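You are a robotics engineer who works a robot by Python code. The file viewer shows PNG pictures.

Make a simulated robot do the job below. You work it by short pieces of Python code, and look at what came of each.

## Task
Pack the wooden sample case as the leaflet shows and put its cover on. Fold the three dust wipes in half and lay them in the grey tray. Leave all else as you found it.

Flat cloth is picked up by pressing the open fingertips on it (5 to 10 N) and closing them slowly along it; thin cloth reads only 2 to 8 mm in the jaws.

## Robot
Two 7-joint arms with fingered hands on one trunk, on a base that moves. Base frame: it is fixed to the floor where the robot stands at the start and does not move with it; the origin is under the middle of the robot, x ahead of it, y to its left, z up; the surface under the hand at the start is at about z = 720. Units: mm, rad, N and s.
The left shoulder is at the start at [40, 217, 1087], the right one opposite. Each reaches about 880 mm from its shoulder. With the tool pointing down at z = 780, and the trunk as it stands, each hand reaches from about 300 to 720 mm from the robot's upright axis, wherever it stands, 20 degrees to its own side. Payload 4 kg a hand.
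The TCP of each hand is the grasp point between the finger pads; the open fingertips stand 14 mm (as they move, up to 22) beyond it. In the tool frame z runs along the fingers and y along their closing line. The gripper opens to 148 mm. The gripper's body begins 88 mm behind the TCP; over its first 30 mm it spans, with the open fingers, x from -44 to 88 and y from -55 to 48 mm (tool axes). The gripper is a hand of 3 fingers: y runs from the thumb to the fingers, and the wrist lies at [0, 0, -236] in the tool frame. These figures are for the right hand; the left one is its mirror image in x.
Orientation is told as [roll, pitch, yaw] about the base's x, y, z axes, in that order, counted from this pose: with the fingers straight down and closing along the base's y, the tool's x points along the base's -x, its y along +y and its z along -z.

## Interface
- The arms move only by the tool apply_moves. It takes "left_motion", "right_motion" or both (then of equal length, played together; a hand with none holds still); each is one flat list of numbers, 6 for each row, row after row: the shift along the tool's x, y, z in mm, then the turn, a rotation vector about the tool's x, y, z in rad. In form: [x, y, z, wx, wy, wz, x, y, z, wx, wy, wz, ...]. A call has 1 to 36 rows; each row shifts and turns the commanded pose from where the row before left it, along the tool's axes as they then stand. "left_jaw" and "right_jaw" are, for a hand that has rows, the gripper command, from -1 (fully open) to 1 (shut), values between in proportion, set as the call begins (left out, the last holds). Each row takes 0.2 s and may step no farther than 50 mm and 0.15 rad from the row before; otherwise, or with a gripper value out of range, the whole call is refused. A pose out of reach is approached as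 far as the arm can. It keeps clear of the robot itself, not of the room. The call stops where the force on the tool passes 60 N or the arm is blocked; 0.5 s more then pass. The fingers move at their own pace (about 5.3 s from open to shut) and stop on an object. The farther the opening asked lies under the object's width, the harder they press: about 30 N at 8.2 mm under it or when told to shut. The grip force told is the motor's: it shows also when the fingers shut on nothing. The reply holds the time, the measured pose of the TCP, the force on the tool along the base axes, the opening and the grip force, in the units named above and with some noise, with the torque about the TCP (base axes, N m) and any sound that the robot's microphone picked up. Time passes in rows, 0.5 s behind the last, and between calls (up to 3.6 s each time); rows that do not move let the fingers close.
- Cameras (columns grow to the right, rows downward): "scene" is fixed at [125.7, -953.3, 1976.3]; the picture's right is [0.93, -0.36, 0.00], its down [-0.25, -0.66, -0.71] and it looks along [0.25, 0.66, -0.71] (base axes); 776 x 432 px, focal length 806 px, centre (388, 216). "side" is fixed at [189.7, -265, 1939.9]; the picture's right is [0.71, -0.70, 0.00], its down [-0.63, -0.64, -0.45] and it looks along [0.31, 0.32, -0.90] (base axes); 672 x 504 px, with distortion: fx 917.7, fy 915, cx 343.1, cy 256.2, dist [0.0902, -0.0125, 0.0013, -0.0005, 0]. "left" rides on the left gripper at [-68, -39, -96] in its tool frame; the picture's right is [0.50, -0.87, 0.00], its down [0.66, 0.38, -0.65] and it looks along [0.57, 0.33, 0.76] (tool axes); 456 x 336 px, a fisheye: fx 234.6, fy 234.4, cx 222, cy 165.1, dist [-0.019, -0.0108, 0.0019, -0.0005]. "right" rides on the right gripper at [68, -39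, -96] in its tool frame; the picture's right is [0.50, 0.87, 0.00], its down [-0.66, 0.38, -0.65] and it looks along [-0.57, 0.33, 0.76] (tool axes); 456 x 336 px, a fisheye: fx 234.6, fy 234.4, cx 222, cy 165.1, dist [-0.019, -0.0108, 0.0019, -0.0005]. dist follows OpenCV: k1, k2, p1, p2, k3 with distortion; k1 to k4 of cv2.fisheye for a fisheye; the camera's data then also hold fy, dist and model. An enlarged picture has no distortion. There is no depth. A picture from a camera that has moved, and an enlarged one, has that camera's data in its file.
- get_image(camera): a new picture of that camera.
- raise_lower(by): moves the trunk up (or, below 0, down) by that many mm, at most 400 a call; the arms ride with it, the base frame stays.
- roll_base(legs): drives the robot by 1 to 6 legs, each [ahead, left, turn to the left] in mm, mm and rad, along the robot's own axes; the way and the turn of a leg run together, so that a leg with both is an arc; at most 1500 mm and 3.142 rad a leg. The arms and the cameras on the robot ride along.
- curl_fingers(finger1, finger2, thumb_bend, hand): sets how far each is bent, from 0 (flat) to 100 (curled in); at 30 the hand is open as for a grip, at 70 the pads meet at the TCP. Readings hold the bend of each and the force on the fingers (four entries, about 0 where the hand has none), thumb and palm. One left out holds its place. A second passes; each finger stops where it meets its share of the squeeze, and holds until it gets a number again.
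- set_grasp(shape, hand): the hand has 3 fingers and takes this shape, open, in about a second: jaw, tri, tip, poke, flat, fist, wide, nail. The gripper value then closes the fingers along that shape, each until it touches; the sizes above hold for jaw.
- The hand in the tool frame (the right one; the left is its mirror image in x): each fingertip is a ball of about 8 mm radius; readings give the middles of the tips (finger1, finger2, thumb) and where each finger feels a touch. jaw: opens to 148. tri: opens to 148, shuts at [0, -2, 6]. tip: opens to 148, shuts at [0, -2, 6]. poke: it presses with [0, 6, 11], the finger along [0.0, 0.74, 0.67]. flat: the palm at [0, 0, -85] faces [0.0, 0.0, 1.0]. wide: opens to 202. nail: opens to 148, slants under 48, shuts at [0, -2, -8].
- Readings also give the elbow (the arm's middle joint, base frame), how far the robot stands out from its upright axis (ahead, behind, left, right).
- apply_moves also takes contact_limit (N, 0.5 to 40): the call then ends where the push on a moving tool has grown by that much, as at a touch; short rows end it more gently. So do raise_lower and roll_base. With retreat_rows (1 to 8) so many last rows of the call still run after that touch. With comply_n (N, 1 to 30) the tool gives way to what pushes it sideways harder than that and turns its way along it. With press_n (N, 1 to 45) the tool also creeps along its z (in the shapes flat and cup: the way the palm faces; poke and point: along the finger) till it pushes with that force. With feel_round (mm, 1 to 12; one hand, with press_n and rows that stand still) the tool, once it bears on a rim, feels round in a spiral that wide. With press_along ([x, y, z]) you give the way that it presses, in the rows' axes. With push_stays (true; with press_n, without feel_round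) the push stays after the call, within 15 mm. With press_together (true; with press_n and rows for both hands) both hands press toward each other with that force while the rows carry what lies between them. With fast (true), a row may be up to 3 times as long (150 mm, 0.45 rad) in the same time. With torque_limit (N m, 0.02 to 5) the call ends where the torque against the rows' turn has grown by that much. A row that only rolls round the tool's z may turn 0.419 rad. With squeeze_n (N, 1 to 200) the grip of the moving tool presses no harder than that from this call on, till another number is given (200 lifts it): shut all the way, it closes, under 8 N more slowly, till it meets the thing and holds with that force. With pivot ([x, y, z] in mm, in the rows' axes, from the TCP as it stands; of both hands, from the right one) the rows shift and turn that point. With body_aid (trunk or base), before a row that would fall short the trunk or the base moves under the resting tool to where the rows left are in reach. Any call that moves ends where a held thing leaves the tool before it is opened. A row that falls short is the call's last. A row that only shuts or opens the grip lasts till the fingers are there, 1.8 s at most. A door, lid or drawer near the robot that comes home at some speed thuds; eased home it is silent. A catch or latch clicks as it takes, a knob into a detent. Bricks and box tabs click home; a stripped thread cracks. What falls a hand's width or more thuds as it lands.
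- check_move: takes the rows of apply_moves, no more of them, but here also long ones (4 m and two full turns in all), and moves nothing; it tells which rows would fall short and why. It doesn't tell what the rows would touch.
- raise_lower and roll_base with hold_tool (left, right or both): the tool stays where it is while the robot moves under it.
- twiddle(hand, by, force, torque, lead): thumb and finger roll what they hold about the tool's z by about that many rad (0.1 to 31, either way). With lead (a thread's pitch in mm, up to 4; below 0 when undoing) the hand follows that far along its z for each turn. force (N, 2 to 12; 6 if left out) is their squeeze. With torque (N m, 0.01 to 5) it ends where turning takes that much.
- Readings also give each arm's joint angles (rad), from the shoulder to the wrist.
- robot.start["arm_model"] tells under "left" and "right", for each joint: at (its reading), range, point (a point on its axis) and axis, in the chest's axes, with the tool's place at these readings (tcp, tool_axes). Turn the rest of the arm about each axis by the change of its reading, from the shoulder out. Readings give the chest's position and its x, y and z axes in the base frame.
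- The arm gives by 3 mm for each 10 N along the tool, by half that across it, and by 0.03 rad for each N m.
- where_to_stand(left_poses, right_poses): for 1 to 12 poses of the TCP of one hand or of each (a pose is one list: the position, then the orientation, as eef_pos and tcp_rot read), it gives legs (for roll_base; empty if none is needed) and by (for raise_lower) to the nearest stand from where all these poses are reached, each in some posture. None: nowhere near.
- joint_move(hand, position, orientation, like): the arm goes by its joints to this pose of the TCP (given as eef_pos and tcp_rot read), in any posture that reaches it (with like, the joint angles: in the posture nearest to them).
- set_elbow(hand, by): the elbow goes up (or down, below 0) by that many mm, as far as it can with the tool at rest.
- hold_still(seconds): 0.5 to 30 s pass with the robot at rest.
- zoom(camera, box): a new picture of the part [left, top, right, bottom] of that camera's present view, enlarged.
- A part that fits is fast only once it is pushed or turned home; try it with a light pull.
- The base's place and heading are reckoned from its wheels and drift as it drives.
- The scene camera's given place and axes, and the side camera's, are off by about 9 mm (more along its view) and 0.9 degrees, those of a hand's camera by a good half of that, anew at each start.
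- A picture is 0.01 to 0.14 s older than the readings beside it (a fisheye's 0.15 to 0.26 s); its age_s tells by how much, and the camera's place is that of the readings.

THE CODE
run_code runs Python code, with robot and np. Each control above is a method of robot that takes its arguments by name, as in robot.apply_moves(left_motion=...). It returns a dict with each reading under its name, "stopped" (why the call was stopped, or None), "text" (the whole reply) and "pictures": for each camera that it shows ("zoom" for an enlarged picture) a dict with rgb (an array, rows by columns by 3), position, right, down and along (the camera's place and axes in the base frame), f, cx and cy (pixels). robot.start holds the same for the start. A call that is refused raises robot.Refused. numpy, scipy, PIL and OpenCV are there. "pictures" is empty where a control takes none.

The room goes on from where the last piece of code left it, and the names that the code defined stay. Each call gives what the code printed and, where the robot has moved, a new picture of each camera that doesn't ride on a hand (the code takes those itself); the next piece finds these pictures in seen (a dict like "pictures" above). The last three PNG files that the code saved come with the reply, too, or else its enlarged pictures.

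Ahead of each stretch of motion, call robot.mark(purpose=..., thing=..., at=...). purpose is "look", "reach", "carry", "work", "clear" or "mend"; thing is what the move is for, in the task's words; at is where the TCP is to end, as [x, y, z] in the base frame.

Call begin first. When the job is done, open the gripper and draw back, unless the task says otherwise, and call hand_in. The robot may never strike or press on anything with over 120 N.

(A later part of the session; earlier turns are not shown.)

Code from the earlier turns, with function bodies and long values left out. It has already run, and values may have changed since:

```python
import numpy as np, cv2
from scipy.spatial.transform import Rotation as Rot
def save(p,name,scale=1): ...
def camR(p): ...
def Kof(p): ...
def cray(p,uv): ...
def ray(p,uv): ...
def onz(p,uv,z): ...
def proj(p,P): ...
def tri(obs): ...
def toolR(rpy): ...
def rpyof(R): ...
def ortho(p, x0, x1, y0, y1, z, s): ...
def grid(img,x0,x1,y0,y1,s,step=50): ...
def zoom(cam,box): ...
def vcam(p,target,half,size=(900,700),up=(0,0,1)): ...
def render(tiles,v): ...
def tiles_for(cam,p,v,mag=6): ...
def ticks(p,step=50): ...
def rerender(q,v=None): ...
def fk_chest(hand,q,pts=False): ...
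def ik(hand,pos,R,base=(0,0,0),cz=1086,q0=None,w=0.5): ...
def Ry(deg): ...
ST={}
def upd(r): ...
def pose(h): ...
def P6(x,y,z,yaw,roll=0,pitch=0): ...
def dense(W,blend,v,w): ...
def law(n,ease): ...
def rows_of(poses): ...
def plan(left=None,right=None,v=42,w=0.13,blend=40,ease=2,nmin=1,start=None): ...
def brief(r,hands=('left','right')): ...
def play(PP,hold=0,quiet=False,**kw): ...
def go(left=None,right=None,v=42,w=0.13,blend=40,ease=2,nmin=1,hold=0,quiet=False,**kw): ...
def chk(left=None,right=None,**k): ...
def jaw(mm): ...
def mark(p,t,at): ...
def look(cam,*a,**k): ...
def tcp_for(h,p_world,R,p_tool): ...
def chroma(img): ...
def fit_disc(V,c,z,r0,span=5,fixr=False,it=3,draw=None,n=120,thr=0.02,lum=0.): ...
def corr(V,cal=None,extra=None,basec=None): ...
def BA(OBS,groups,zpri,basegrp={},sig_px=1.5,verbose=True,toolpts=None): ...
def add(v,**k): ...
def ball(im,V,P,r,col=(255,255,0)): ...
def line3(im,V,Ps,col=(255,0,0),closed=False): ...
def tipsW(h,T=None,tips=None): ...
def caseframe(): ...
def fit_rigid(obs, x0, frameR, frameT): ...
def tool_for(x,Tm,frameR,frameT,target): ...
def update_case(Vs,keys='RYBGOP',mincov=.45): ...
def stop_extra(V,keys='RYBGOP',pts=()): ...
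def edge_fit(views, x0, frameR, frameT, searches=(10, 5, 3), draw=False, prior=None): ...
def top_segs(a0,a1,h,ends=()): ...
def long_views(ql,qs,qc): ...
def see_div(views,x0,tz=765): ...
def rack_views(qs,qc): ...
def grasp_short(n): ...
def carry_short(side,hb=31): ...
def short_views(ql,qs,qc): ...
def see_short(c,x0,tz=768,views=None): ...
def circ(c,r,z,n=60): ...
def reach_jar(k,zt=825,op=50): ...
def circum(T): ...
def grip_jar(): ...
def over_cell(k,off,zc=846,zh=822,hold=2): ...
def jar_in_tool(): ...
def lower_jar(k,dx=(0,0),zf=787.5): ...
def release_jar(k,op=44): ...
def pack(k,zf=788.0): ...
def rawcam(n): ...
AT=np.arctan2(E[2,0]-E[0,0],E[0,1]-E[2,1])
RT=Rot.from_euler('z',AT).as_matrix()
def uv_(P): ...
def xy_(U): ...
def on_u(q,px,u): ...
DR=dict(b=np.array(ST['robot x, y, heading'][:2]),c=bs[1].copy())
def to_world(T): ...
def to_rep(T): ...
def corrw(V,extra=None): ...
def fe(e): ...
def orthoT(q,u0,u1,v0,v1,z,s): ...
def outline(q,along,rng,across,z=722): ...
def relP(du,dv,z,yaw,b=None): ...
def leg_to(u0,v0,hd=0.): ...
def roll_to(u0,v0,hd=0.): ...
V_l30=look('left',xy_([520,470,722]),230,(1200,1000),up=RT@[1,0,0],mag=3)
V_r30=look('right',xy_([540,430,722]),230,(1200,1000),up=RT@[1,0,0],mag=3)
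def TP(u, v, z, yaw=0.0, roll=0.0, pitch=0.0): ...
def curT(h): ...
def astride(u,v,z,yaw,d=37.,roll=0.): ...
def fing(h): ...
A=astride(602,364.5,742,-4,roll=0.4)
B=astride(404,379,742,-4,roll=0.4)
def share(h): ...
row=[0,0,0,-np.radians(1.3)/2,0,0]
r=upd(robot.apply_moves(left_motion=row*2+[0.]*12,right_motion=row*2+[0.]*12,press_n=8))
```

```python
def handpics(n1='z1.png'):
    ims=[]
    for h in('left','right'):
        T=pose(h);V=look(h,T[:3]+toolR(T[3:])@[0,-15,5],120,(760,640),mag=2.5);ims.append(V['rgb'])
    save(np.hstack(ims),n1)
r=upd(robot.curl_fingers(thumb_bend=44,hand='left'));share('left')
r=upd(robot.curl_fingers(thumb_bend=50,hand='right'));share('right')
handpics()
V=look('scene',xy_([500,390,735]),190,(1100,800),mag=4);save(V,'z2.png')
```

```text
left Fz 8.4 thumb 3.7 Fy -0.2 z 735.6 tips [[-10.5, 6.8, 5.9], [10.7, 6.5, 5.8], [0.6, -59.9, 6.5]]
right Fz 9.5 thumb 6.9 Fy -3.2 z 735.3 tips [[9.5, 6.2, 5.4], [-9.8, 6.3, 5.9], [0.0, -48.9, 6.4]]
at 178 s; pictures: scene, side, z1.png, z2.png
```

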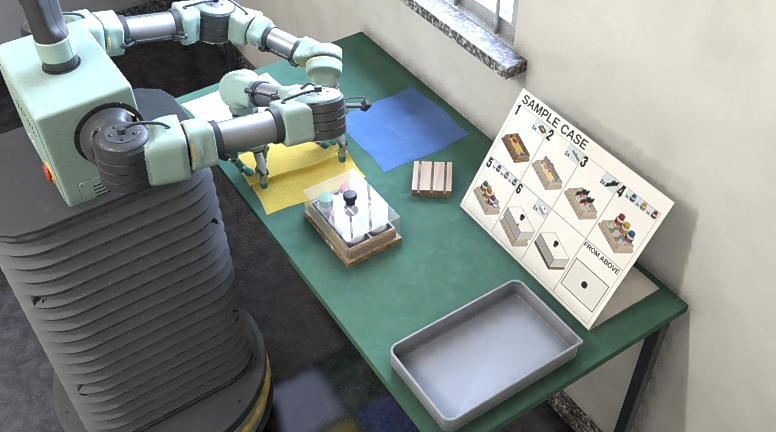

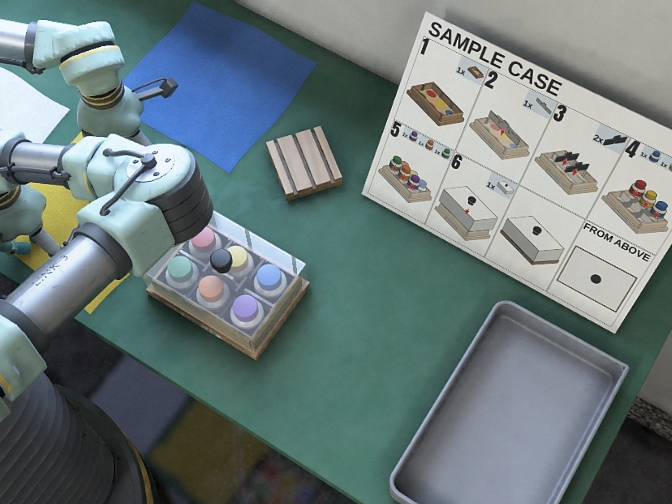

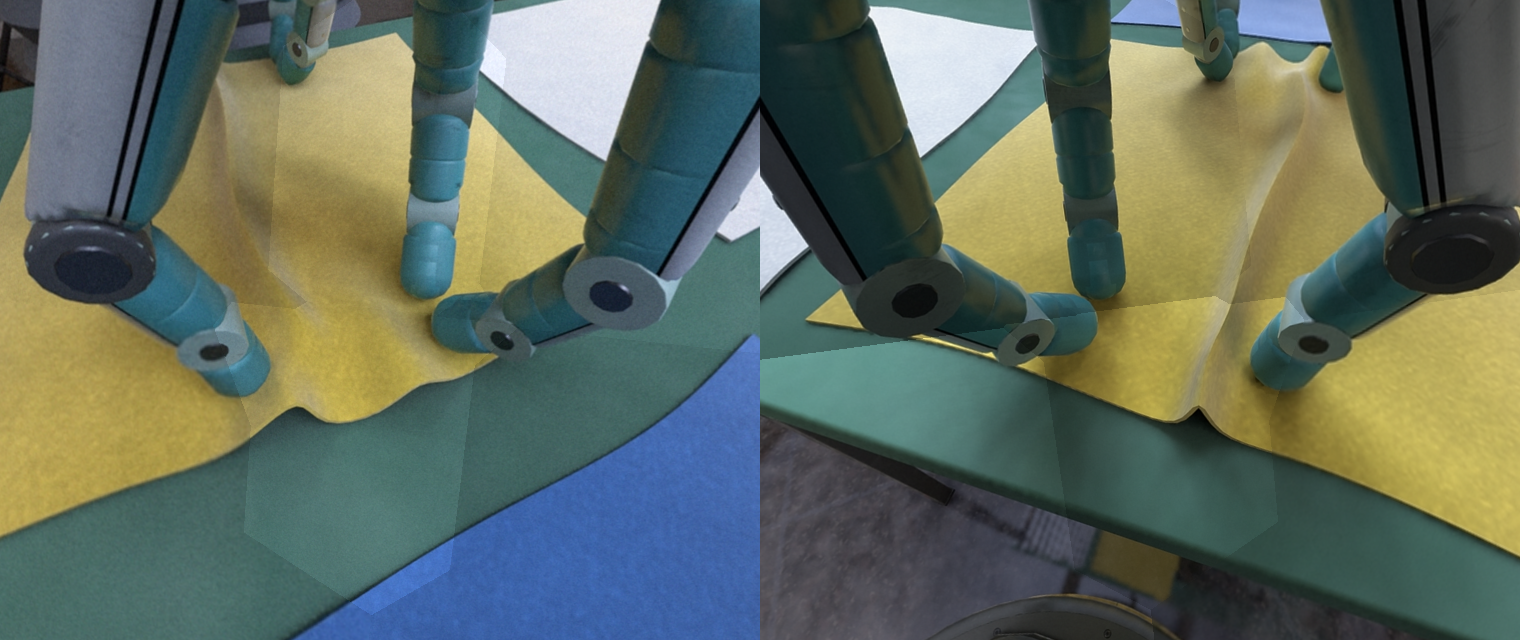

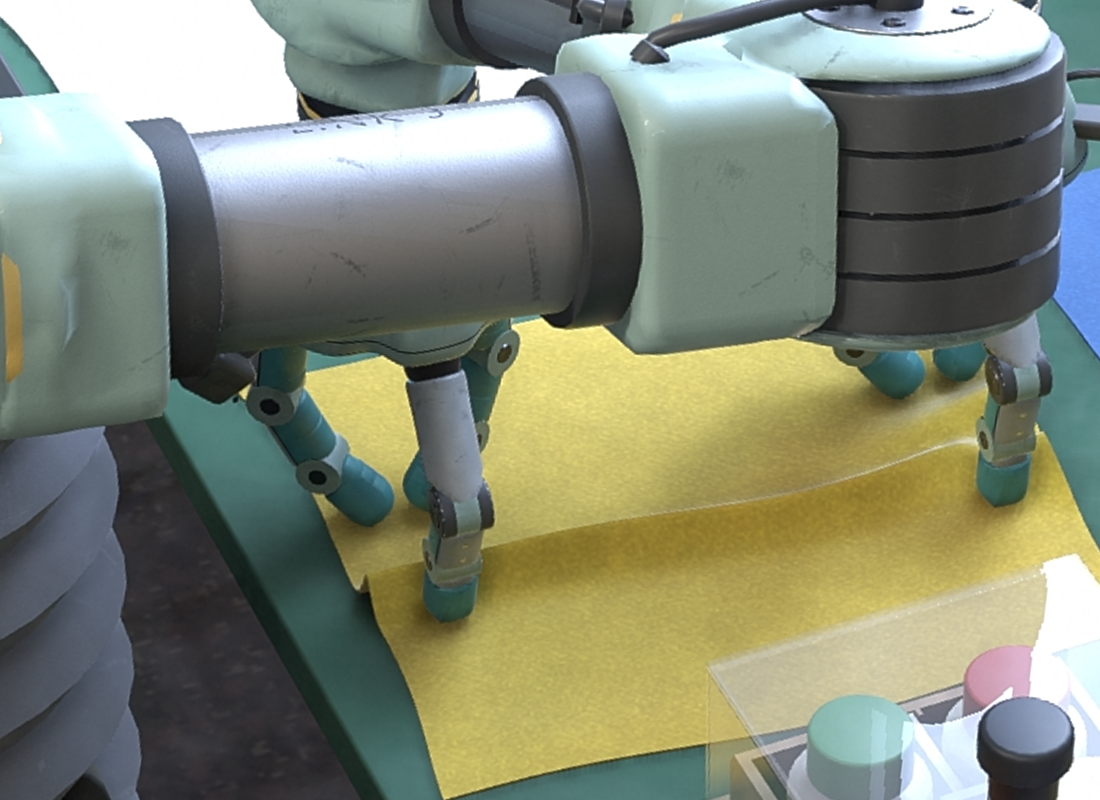

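```python
r=upd(robot.curl_fingers(thumb_bend=60,hand='left'));share('left')
r=upd(robot.curl_fingers(thumb_bend=66,hand='right'));share('right')
handpics()
```

```text
left Fz 9.9 thumb 12.4 Fy -6.2 z 736.9 tips [[-9.5, 7.1, 5.6], [10.7, 6.5, 5.8], [-0.4, -34.7, 8.8]]
right Fz 20.4 thumb 26.8 Fy -13.3 z 738.8 tips [[10.6, 5.2, 6.1], [-9.8, 6.3, 5.9], [-0.4, -33.1, 9.7]]
at 181 s; pictures: scene, side, z1.png
```

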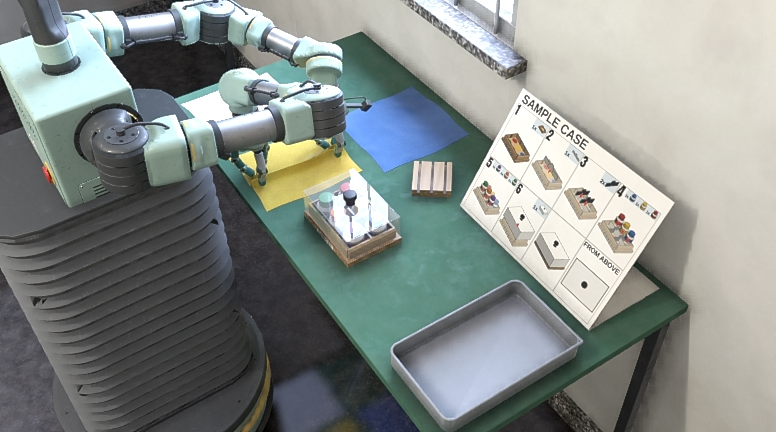

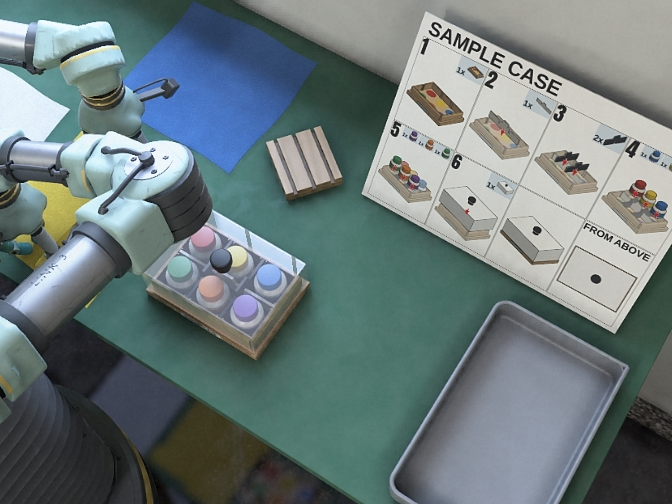

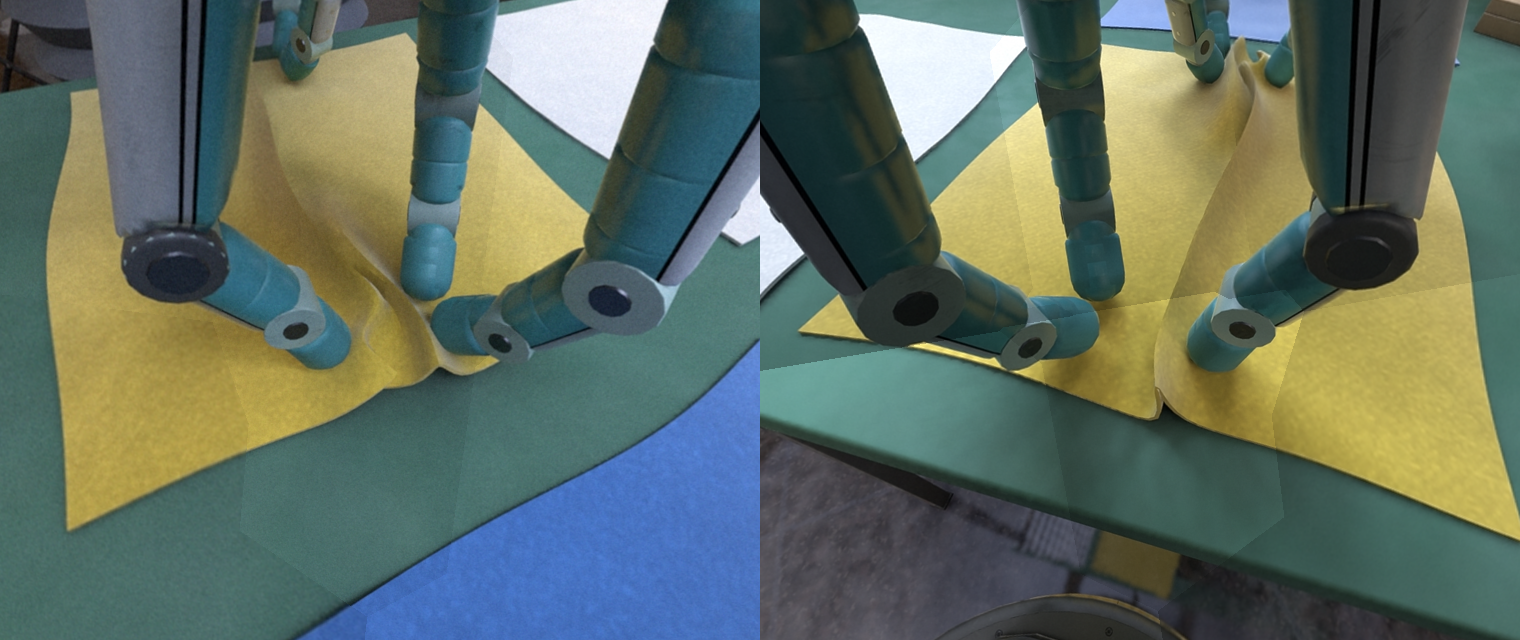

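```python
rl=[0,0,0,np.radians(3.0)/2,0,0];rr=[0,0,0,np.radians(4.0)/2,0,0]
r=upd(robot.apply_moves(left_motion=rl*2+[0.]*18,right_motion=rr*2+[0.]*18,press_n=7));brief(r);share('left');share('right')
handpics()
```

```text
left t=181.8 [500.  519.4 735.4] [-1.38  0.11  8.82] F [ 0.9 -1.6  6. ] M [ 0.08 -0.01  0.03] open 18.4 grip 0.1 q [ 1.38  0.12 -1.64  1.2  -2.21  1.68 -1.07]
right t=181.8 [304.  489.4 735.9] [-2.52  0.11  8.88] F [ 1.7 -0.1  4.7] M [-0.01  0.09  0.02] open 10.4 grip 0.1 q [ 1.51  0.14 -1.9   1.97  1.86 -1.59  0.84]
left Fz 6.0 thumb -2.5 Fy -1.9 z 735.4 tips [[-9.4, 4.3, 5.4], [10.1, 3.7, 6.1], [0.5, -26.7, 6.2]]
right Fz 4.7 thumb 0.8 Fy -0.6 z 735.9 tips [[9.0, 6.8, 6.1], [-9.8, 6.3, 5.9], [-0.4, -16.8, 7.0]]
at 182 s; pictures: scene, side, z1.png
```

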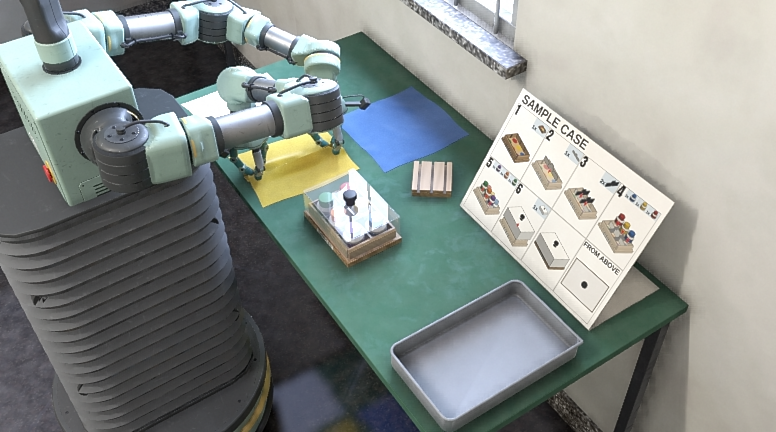

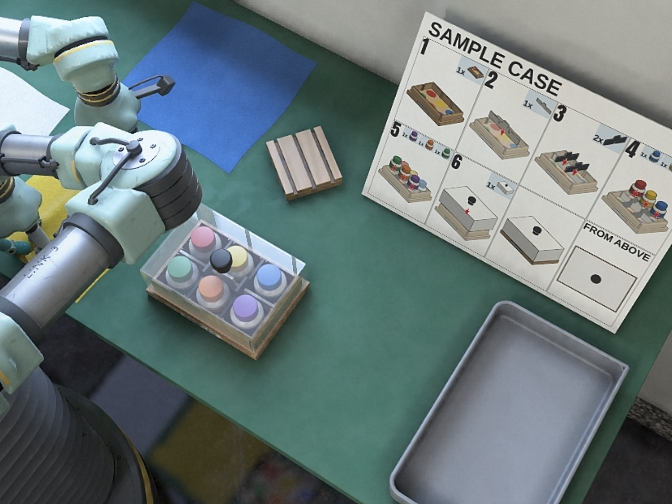

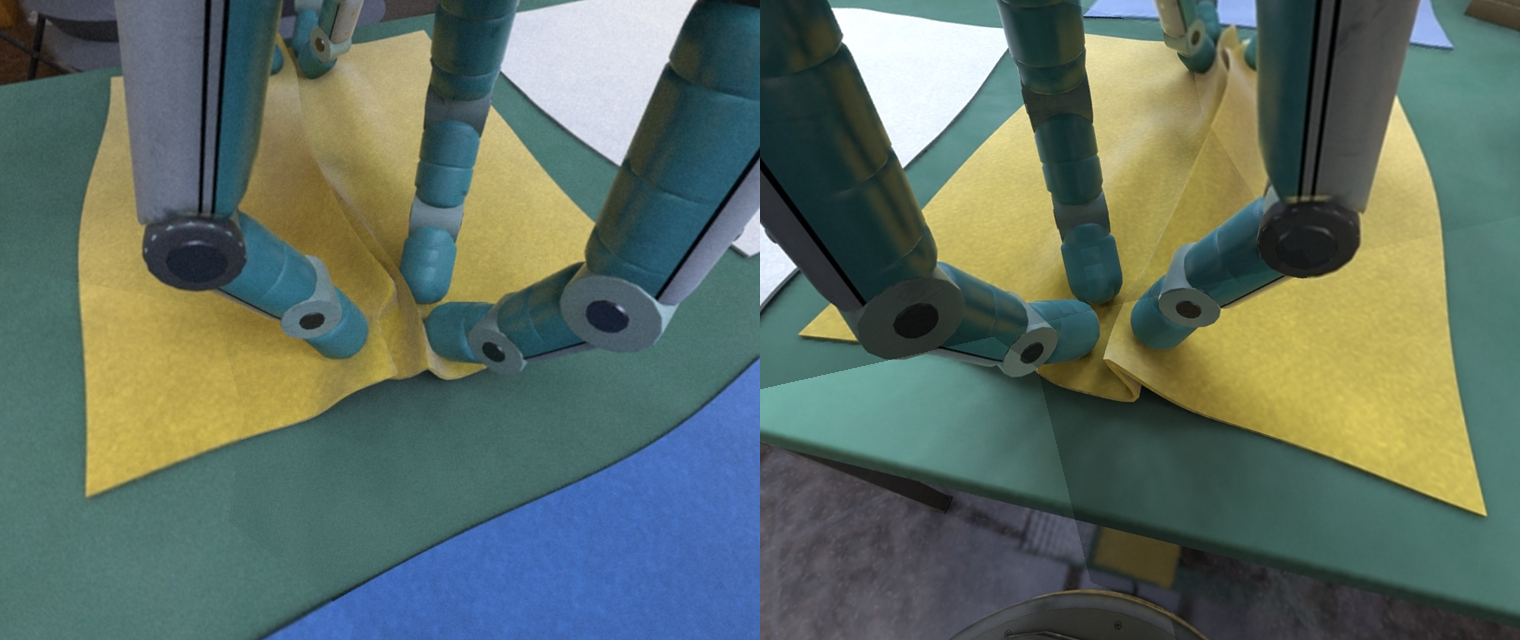

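```python
r=upd(robot.apply_moves(left_motion=[0.]*36,right_motion=[0.]*36,left_jaw=1,right_jaw=1,press_n=5,squeeze_n=20));brief(r);fing('left');fing('right')
handpics()
```

```text
left t=184.8 [500.9 519.6 736.1] [-1.49  0.    8.82] F [ 1.  -2.3  5.3] M [ 0.01 -0.05  0.01] open 3.8 grip 19.9 q [ 1.38  0.12 -1.64  1.2  -2.21  1.68 -1.07]
right t=184.8 [303.8 489.3 735.4] [-2.41  0.11  8.88] F [-1.1  2.   4. ] M [-0.05  0.06  0.  ] open 2.5 grip 19.7 q [ 1.51  0.14 -1.9   1.97  1.86 -1.58  0.84]
left [605.19 400.91 736.1   -1.49   0.    -4.17] bend [71.0, 71.0, 66.0] tips [[-2.9, 2.0, 6.2], [6.2, 2.0, 5.5], [0.0, -14.3, 5.5]] f [0.0, 0.0, 0.1, 0.1, 0.1, 0.1] F [1.0, -2.3, 5.3] M [0.01, -0.05, 0.01] open 3.8
right [406.33 415.68 735.4   -2.41   0.11  -4.11] bend [71.0, 72.0, 68.0] tips [[5.9, 1.0, 5.3], [-3.6, 0.5, 6.2], [0.2, -8.1, 4.0]] f [0.1, 0.0, 0.0, 0.1, 0.0, 0.0] F [-1.1, 2.0, 4.0] M [-0.05, 0.06, 0.0] open 2.5
at 185 s; pictures: scene, side, z1.png
```

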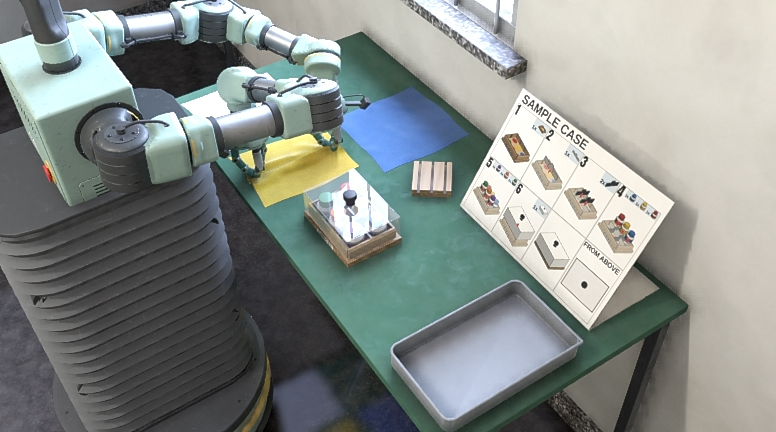

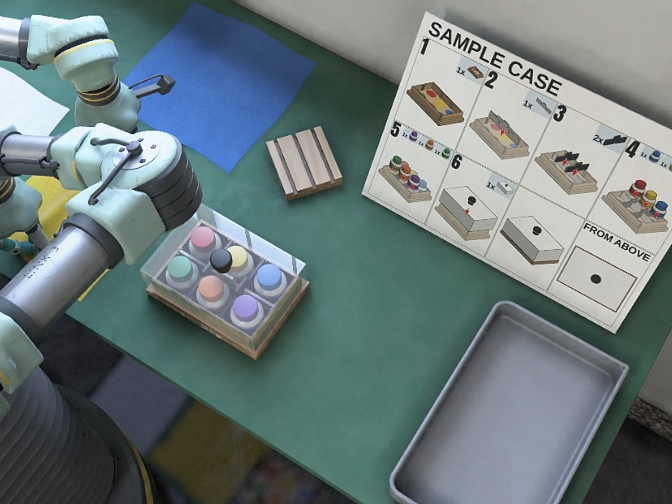

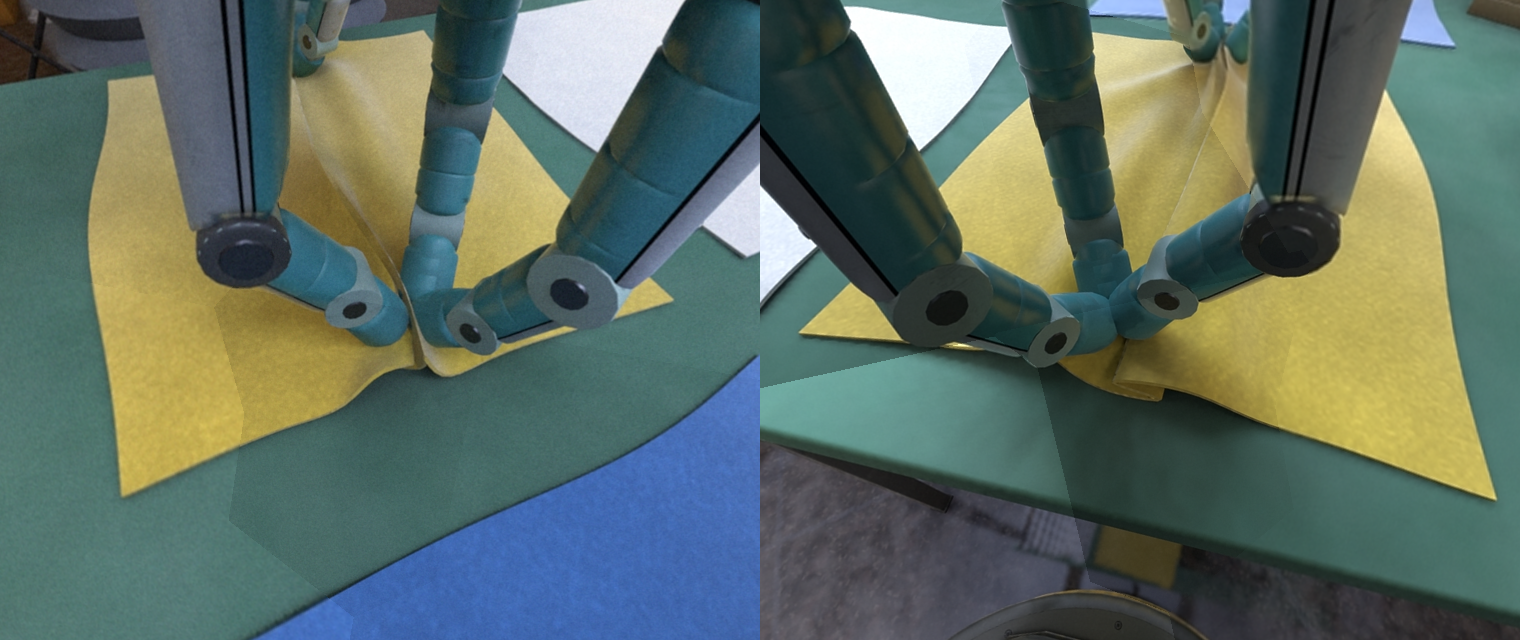

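```python
L0_,R0_=curT('left'),curT('right')
mark('work','yellow wipe',xy_([605,401,975]))
r=go(left=[TP(L0_[0],L0_[1],770,-4)],right=[TP(R0_[0],R0_[1],770,-4)],v=9,ease=2,hold=1);fing('left');fing('right')
handpics()
V=look('scene',xy_([500,400,745]),190,(1100,800),mag=4);save(V,'z2.png')
```

```text
STOPPED: stopped in row 4 (right hand): the held thing left the tool; the commanded pose is now the measured one
left t=186.1 [499.5 520.3 754.5] [-0.4   0.17  9.28] F [-0.1  0.4 -0.6] M [-0.07 -0.02  0.  ] open 3.8 grip 19.9 q [ 1.42  0.12 -1.64  1.22 -2.2   1.72 -1.06]
right t=186.1 [304.1 489.7 755.7] [-0.69  0.    8.82] F [-0.4  0.3 -0.3] M [-0.05 -0.05  0.  ] open 0.0 grip 2.7 q [ 1.54  0.16 -1.87  2.01  1.88 -1.57  0.85]
left [603.99 401.9  754.5   -0.4    0.17  -3.71] bend [71.0, 71.0, 66.0] tips [[-2.9, 2.0, 6.2], [6.2, 2.0, 5.5], [0.0, -14.3, 5.5]] f [0.0, 0.0, 0.0, 0.0, 0.0, 0.1] F [-0.1, 0.4, -0.6] M [-0.07, -0.02, 0.0] open 3.8
right [406.71 416.01 755.7   -0.69  -0.    -4.17] bend [69.0, 69.0, 70.0] tips [[6.8, 3.9, 7.3], [-6.2, 3.2, 7.8], [0.1, -8.8, 6.9]] f [0.0, 0.0, 0.1, 0.0, 0.0, 0.0] F [-0.4, 0.3, -0.3] M [-0.05, -0.05, 0.0] open 0.0
at 186 s; pictures: scene, side, z1.png, z2.png
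```

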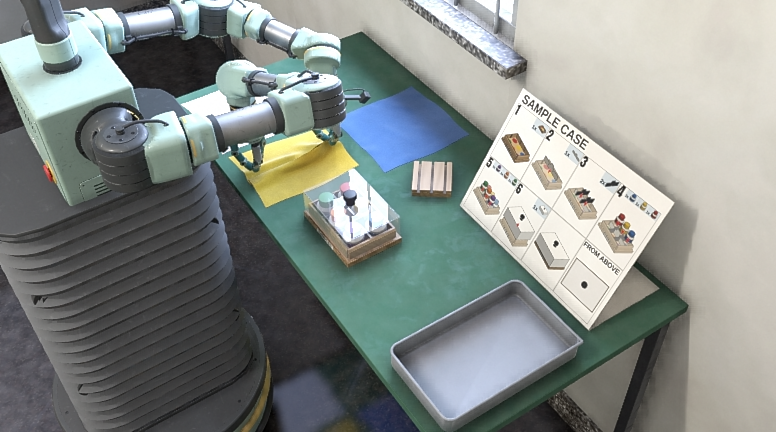

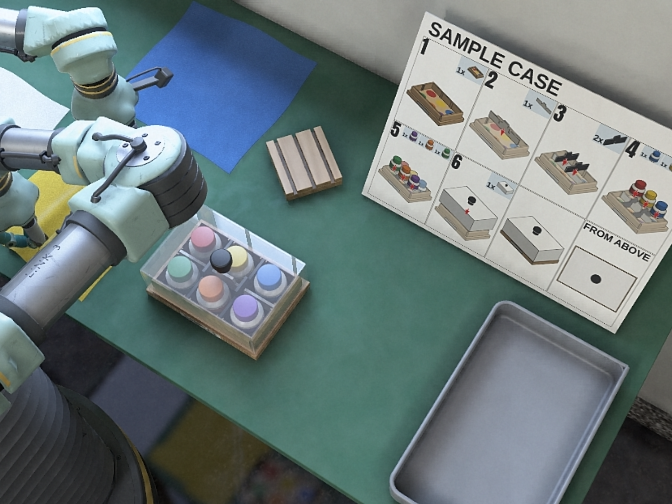

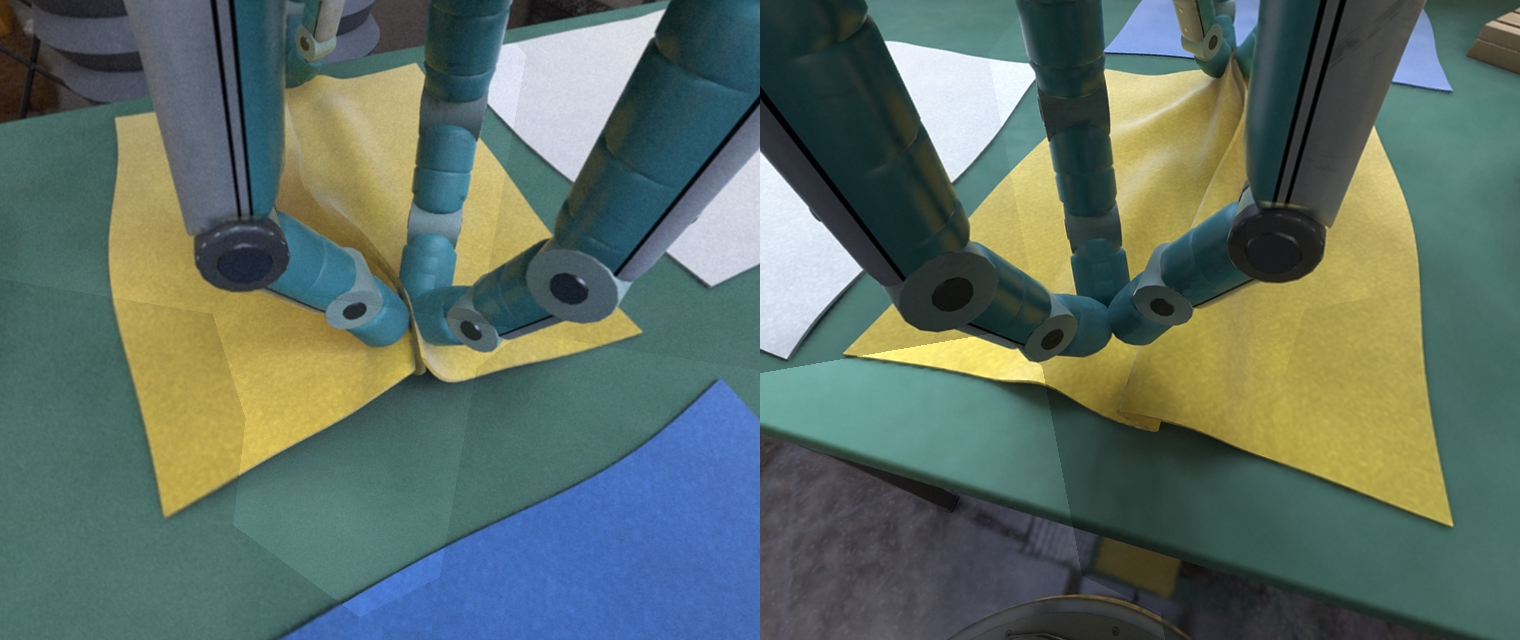

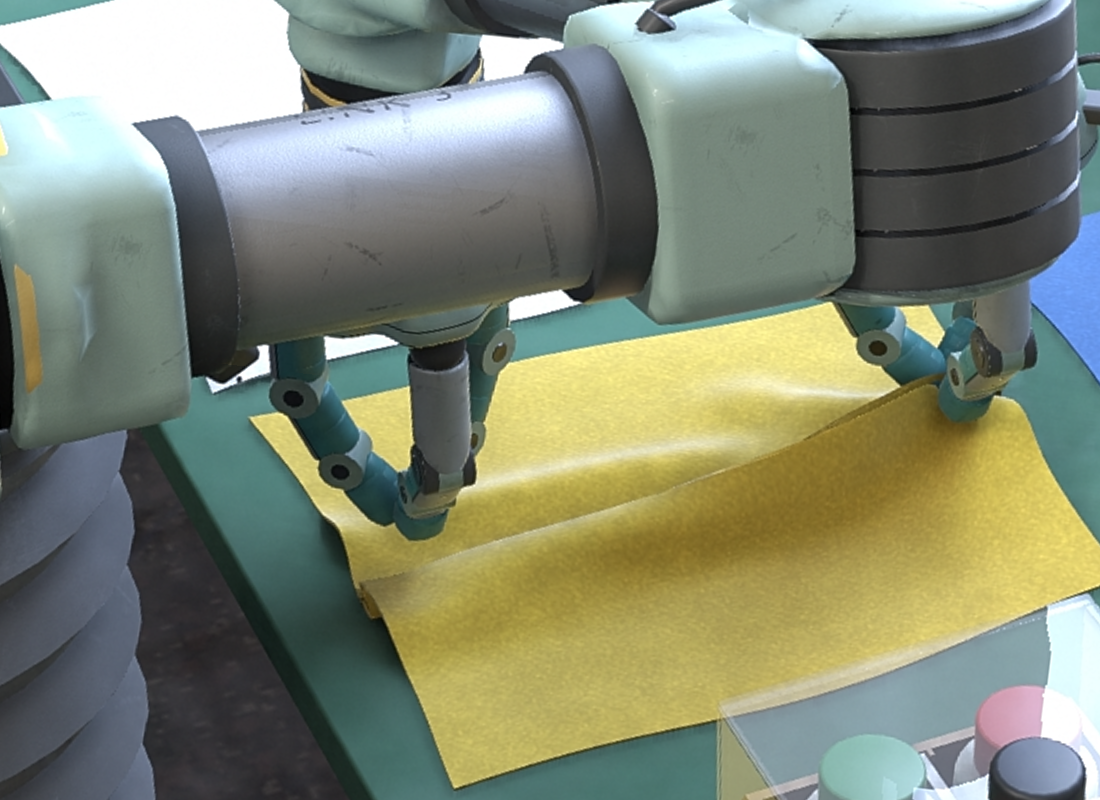

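```python
Vr=look('right',to_rep(xy_([440,420,725])),190,(1400,1200),up=RT@[1,0,0],mag=4)
Vc=look('scene',xy_([470,410,730]),170,(1400,1000),mag=5)
a=grid(orthoT(corrw(Vr),350,560,270,540,723,2.9),350,560,270,540,2.9,25);b=grid(orthoT(corrw(Vc),350,560,270,540,723,2.9),350,560,270,540,2.9,25)
save(np.hstack([a,b]),'z1.png')
V=look('right',to_rep(xy_([385,410,725])),50,(1000,700));save(V,'z2.png')
```

```text
at 186 s; pictures: z1.png, z2.png
```

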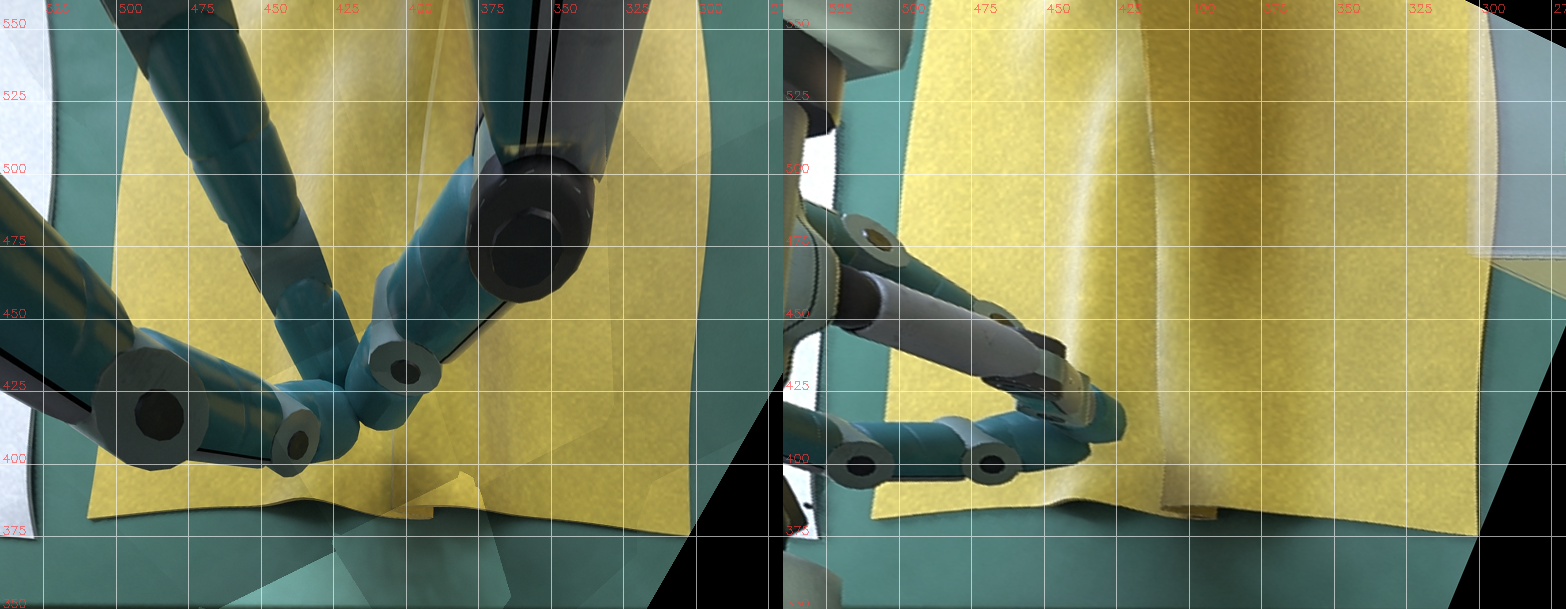

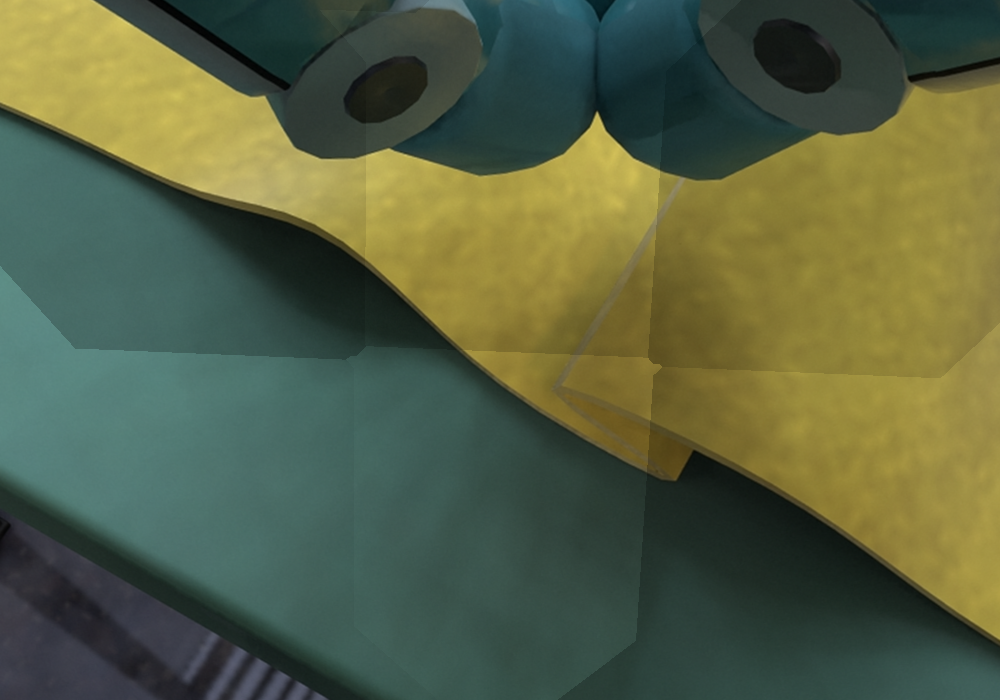

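```python
import glob
src=''.join(open(f).read() for f in sorted(glob.glob('lib*.py')))
import re
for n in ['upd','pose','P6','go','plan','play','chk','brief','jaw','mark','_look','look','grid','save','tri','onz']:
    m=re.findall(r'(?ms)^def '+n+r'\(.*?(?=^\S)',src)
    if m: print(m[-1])
print(curT('left'),curT('right'))
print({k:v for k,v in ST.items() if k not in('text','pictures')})
handpics('z1.png')
```

```text
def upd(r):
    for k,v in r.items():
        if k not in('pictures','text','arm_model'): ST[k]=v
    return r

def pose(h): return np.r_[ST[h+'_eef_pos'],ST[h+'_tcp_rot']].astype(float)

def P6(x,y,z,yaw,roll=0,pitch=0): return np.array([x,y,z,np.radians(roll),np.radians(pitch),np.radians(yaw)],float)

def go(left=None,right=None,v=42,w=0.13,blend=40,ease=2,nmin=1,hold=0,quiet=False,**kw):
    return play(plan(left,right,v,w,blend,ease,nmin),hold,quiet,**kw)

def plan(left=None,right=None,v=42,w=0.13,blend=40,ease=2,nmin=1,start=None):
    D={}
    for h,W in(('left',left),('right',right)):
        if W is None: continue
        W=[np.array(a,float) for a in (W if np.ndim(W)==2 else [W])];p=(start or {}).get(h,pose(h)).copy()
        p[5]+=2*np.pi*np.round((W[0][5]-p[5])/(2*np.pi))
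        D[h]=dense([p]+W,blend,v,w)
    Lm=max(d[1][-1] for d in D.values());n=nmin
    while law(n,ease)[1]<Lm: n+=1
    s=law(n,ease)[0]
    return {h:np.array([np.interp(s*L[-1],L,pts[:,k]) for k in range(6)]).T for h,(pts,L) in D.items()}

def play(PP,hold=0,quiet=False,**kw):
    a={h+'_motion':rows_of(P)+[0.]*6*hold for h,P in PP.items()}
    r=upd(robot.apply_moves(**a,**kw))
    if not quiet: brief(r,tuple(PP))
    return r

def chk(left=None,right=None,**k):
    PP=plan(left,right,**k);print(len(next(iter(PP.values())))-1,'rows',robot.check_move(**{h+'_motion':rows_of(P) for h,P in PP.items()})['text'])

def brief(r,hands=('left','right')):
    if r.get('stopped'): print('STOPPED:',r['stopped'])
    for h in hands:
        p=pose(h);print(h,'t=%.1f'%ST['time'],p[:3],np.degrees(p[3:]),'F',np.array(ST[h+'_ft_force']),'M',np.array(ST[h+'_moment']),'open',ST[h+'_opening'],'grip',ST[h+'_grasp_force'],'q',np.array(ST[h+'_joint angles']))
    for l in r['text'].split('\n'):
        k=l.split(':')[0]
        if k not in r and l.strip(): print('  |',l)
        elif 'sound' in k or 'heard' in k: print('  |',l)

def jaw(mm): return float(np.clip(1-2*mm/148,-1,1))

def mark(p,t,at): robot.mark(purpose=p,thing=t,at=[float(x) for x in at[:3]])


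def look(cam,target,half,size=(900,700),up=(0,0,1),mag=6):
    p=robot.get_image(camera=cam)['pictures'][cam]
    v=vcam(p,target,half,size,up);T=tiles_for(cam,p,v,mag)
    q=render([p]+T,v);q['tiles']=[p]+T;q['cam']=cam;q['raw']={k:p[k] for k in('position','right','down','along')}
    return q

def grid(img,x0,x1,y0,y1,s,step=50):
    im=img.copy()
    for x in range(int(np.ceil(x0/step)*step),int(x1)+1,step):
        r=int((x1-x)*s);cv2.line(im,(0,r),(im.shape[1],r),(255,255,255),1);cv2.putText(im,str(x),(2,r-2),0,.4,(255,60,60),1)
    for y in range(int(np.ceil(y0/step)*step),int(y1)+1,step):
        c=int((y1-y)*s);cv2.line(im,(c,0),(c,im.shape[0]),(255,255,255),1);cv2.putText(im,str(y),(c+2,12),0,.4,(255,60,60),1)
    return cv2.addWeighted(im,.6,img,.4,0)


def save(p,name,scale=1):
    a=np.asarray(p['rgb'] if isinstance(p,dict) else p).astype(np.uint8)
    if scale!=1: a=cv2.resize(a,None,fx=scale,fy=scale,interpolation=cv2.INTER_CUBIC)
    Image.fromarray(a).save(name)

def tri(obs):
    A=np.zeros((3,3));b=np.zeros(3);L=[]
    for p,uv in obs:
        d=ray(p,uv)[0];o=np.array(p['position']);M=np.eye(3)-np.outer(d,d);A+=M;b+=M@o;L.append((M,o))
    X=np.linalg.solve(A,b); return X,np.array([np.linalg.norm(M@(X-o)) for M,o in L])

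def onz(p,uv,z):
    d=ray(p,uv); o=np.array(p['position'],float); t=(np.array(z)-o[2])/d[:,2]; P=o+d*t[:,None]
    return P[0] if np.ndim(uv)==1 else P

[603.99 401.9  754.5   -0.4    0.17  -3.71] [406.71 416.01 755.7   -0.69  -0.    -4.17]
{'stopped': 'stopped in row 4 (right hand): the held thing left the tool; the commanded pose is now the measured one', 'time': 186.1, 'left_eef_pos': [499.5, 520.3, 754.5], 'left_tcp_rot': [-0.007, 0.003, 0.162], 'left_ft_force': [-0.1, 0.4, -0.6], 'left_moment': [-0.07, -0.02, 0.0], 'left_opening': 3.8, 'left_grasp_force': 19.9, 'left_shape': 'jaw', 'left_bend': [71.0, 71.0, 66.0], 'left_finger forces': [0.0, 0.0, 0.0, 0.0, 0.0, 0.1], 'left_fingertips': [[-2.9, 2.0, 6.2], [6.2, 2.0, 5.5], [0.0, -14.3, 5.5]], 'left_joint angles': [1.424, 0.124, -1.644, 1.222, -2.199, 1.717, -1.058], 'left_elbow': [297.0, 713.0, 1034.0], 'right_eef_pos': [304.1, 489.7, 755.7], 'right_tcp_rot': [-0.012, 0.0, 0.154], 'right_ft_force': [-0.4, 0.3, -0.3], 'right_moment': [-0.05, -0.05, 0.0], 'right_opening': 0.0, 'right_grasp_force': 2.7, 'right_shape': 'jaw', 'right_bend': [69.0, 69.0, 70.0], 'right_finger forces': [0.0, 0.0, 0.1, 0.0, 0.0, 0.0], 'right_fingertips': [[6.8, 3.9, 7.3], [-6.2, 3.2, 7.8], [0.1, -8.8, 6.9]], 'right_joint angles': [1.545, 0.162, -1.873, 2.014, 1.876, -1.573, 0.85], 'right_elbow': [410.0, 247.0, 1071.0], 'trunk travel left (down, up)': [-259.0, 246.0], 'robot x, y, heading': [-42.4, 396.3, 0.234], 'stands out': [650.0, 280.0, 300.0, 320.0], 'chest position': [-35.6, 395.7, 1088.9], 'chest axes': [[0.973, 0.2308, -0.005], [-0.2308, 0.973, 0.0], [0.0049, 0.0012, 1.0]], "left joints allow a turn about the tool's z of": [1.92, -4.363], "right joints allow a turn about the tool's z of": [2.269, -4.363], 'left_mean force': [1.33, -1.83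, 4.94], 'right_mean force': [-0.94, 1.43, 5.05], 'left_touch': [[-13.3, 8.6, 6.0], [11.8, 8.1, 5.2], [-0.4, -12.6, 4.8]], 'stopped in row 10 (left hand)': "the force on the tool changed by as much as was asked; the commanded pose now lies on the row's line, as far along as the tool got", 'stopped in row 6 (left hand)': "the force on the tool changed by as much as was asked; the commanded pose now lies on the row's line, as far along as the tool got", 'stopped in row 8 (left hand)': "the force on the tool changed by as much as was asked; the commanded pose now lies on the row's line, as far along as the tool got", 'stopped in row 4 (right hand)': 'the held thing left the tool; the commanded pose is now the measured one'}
at 186 s; pictures: z1.png
```

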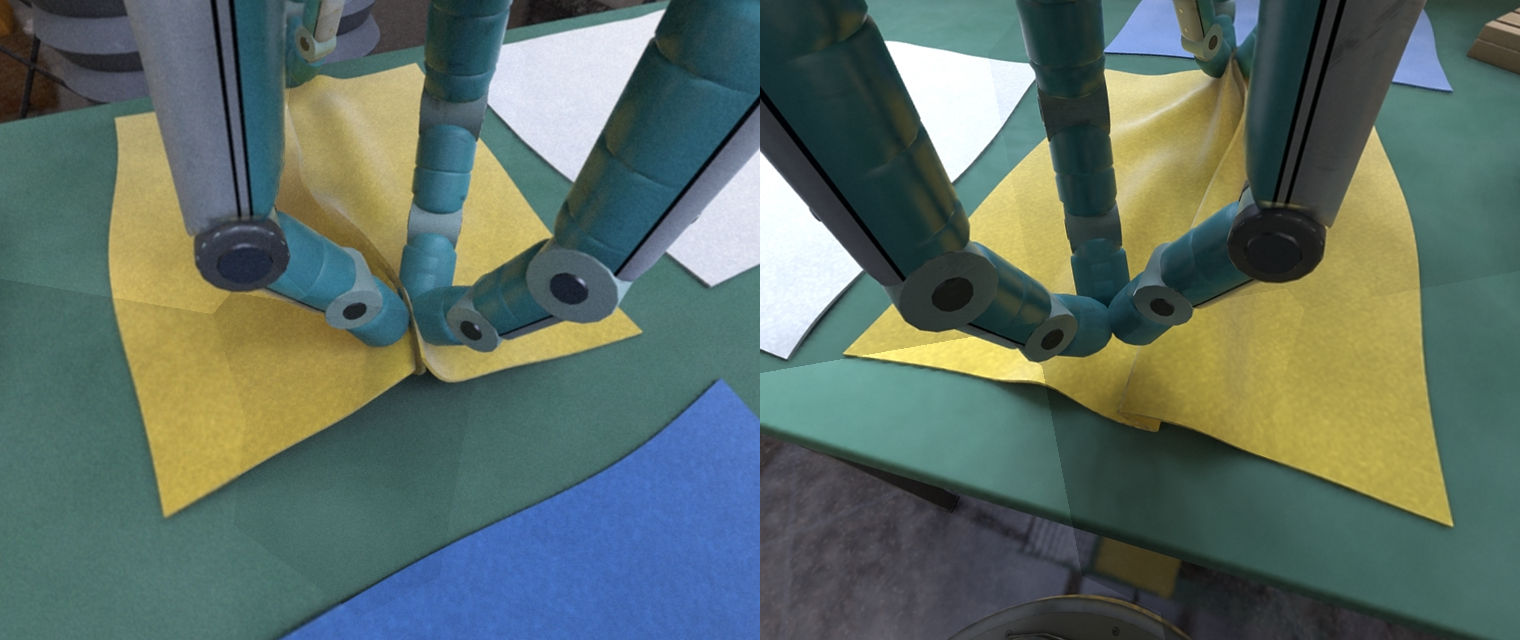

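```python
def rz(b):
    a=np.radians((b-50)*1.22);return 45-89.6*np.sin(a),-75.6+89.6*np.cos(a)
def tipsT(T,bf,bt):
    rf,zf=rz(bf);rt,zt=rz(bt);L=np.array([[rf*.866,rf*.5,zf],[-rf*.866,rf*.5,zf],[0,-rt,zt]])
    W=to_world(T);return uv_(W[:3]+L@toolR(W[3:]).T)
for ro in(-6,-7,-8):
    T=TP(407,411,738,-4,ro)
    print(ro,[ (b,np.round(tipsT(T,68,b)[2,1]-tipsT(T,68,b)[:2,1].mean(),1),np.round(tipsT(T,68,b)[2,2]-tipsT(T,68,b)[:2,2].mean(),1)) for b in(45,47,50,54,58,62,65,68,70)])
print(tipsT(T,68,65))
V=look('right',xy_([410,405,722]),90,(900,800),mag=3);q=corrw(V)
a=grid(orthoT(q,360,480,340,480,724,6),360,480,340,480,6,10)
V2=look('left',xy_([420,405,722]),90,(900,800),mag=5);q2=corrw(V2)
b=grid(orthoT(q2,360,480,340,480,724,6),360,480,340,480,6,10)
save(np.hstack([a,b]),'z1.png')
```

```text
-6 [(45, np.float64(-60.4), np.float64(0.3)), (47, np.float64(-56.7), np.float64(-0.4)), (50, np.float64(-51.0), np.float64(-1.2)), (54, np.float64(-43.4), np.float64(-1.6)), (58, np.float64(-35.8), np.float64(-1.5)), (62, np.float64(-28.3), np.float64(-0.6)), (65, np.float64(-22.6), np.float64(0.4)), (68, np.float64(-17.1), np.float64(1.8)), (70, np.float64(-13.5), np.float64(2.9))]
-7 [(45, np.float64(-60.4), np.float64(1.4)), (47, np.float64(-56.7), np.float64(0.6)), (50, np.float64(-51.0), np.float64(-0.3)), (54, np.float64(-43.4), np.float64(-0.9)), (58, np.float64(-35.8), np.float64(-0.8)), (62, np.float64(-28.3), np.float64(-0.1)), (65, np.float64(-22.6), np.float64(0.8)), (68, np.float64(-17.1), np.float64(2.1)), (70, np.float64(-13.4), np.float64(3.2))]
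-8 [(45, np.float64(-60.4), np.float64(2.5)), (47, np.float64(-56.7), np.float64(1.6)), (50, np.float64(-51.0), np.float64(0.6)), (54, np.float64(-43.5), np.float64(-0.1)), (58, np.float64(-35.8), np.float64(-0.2)), (62, np.float64(-28.3), np.float64(0.4)), (65, np.float64(-22.6), np.float64(1.2)), (68, np.float64(-17.0), np.float64(2.4)), (70, np.float64(-13.4), np.float64(3.4))]
[[397.4  416.33 729.77]
 [417.25 414.94 729.77]
 [405.74 393.02 730.97]]
at 186 s; pictures: z1.png
```

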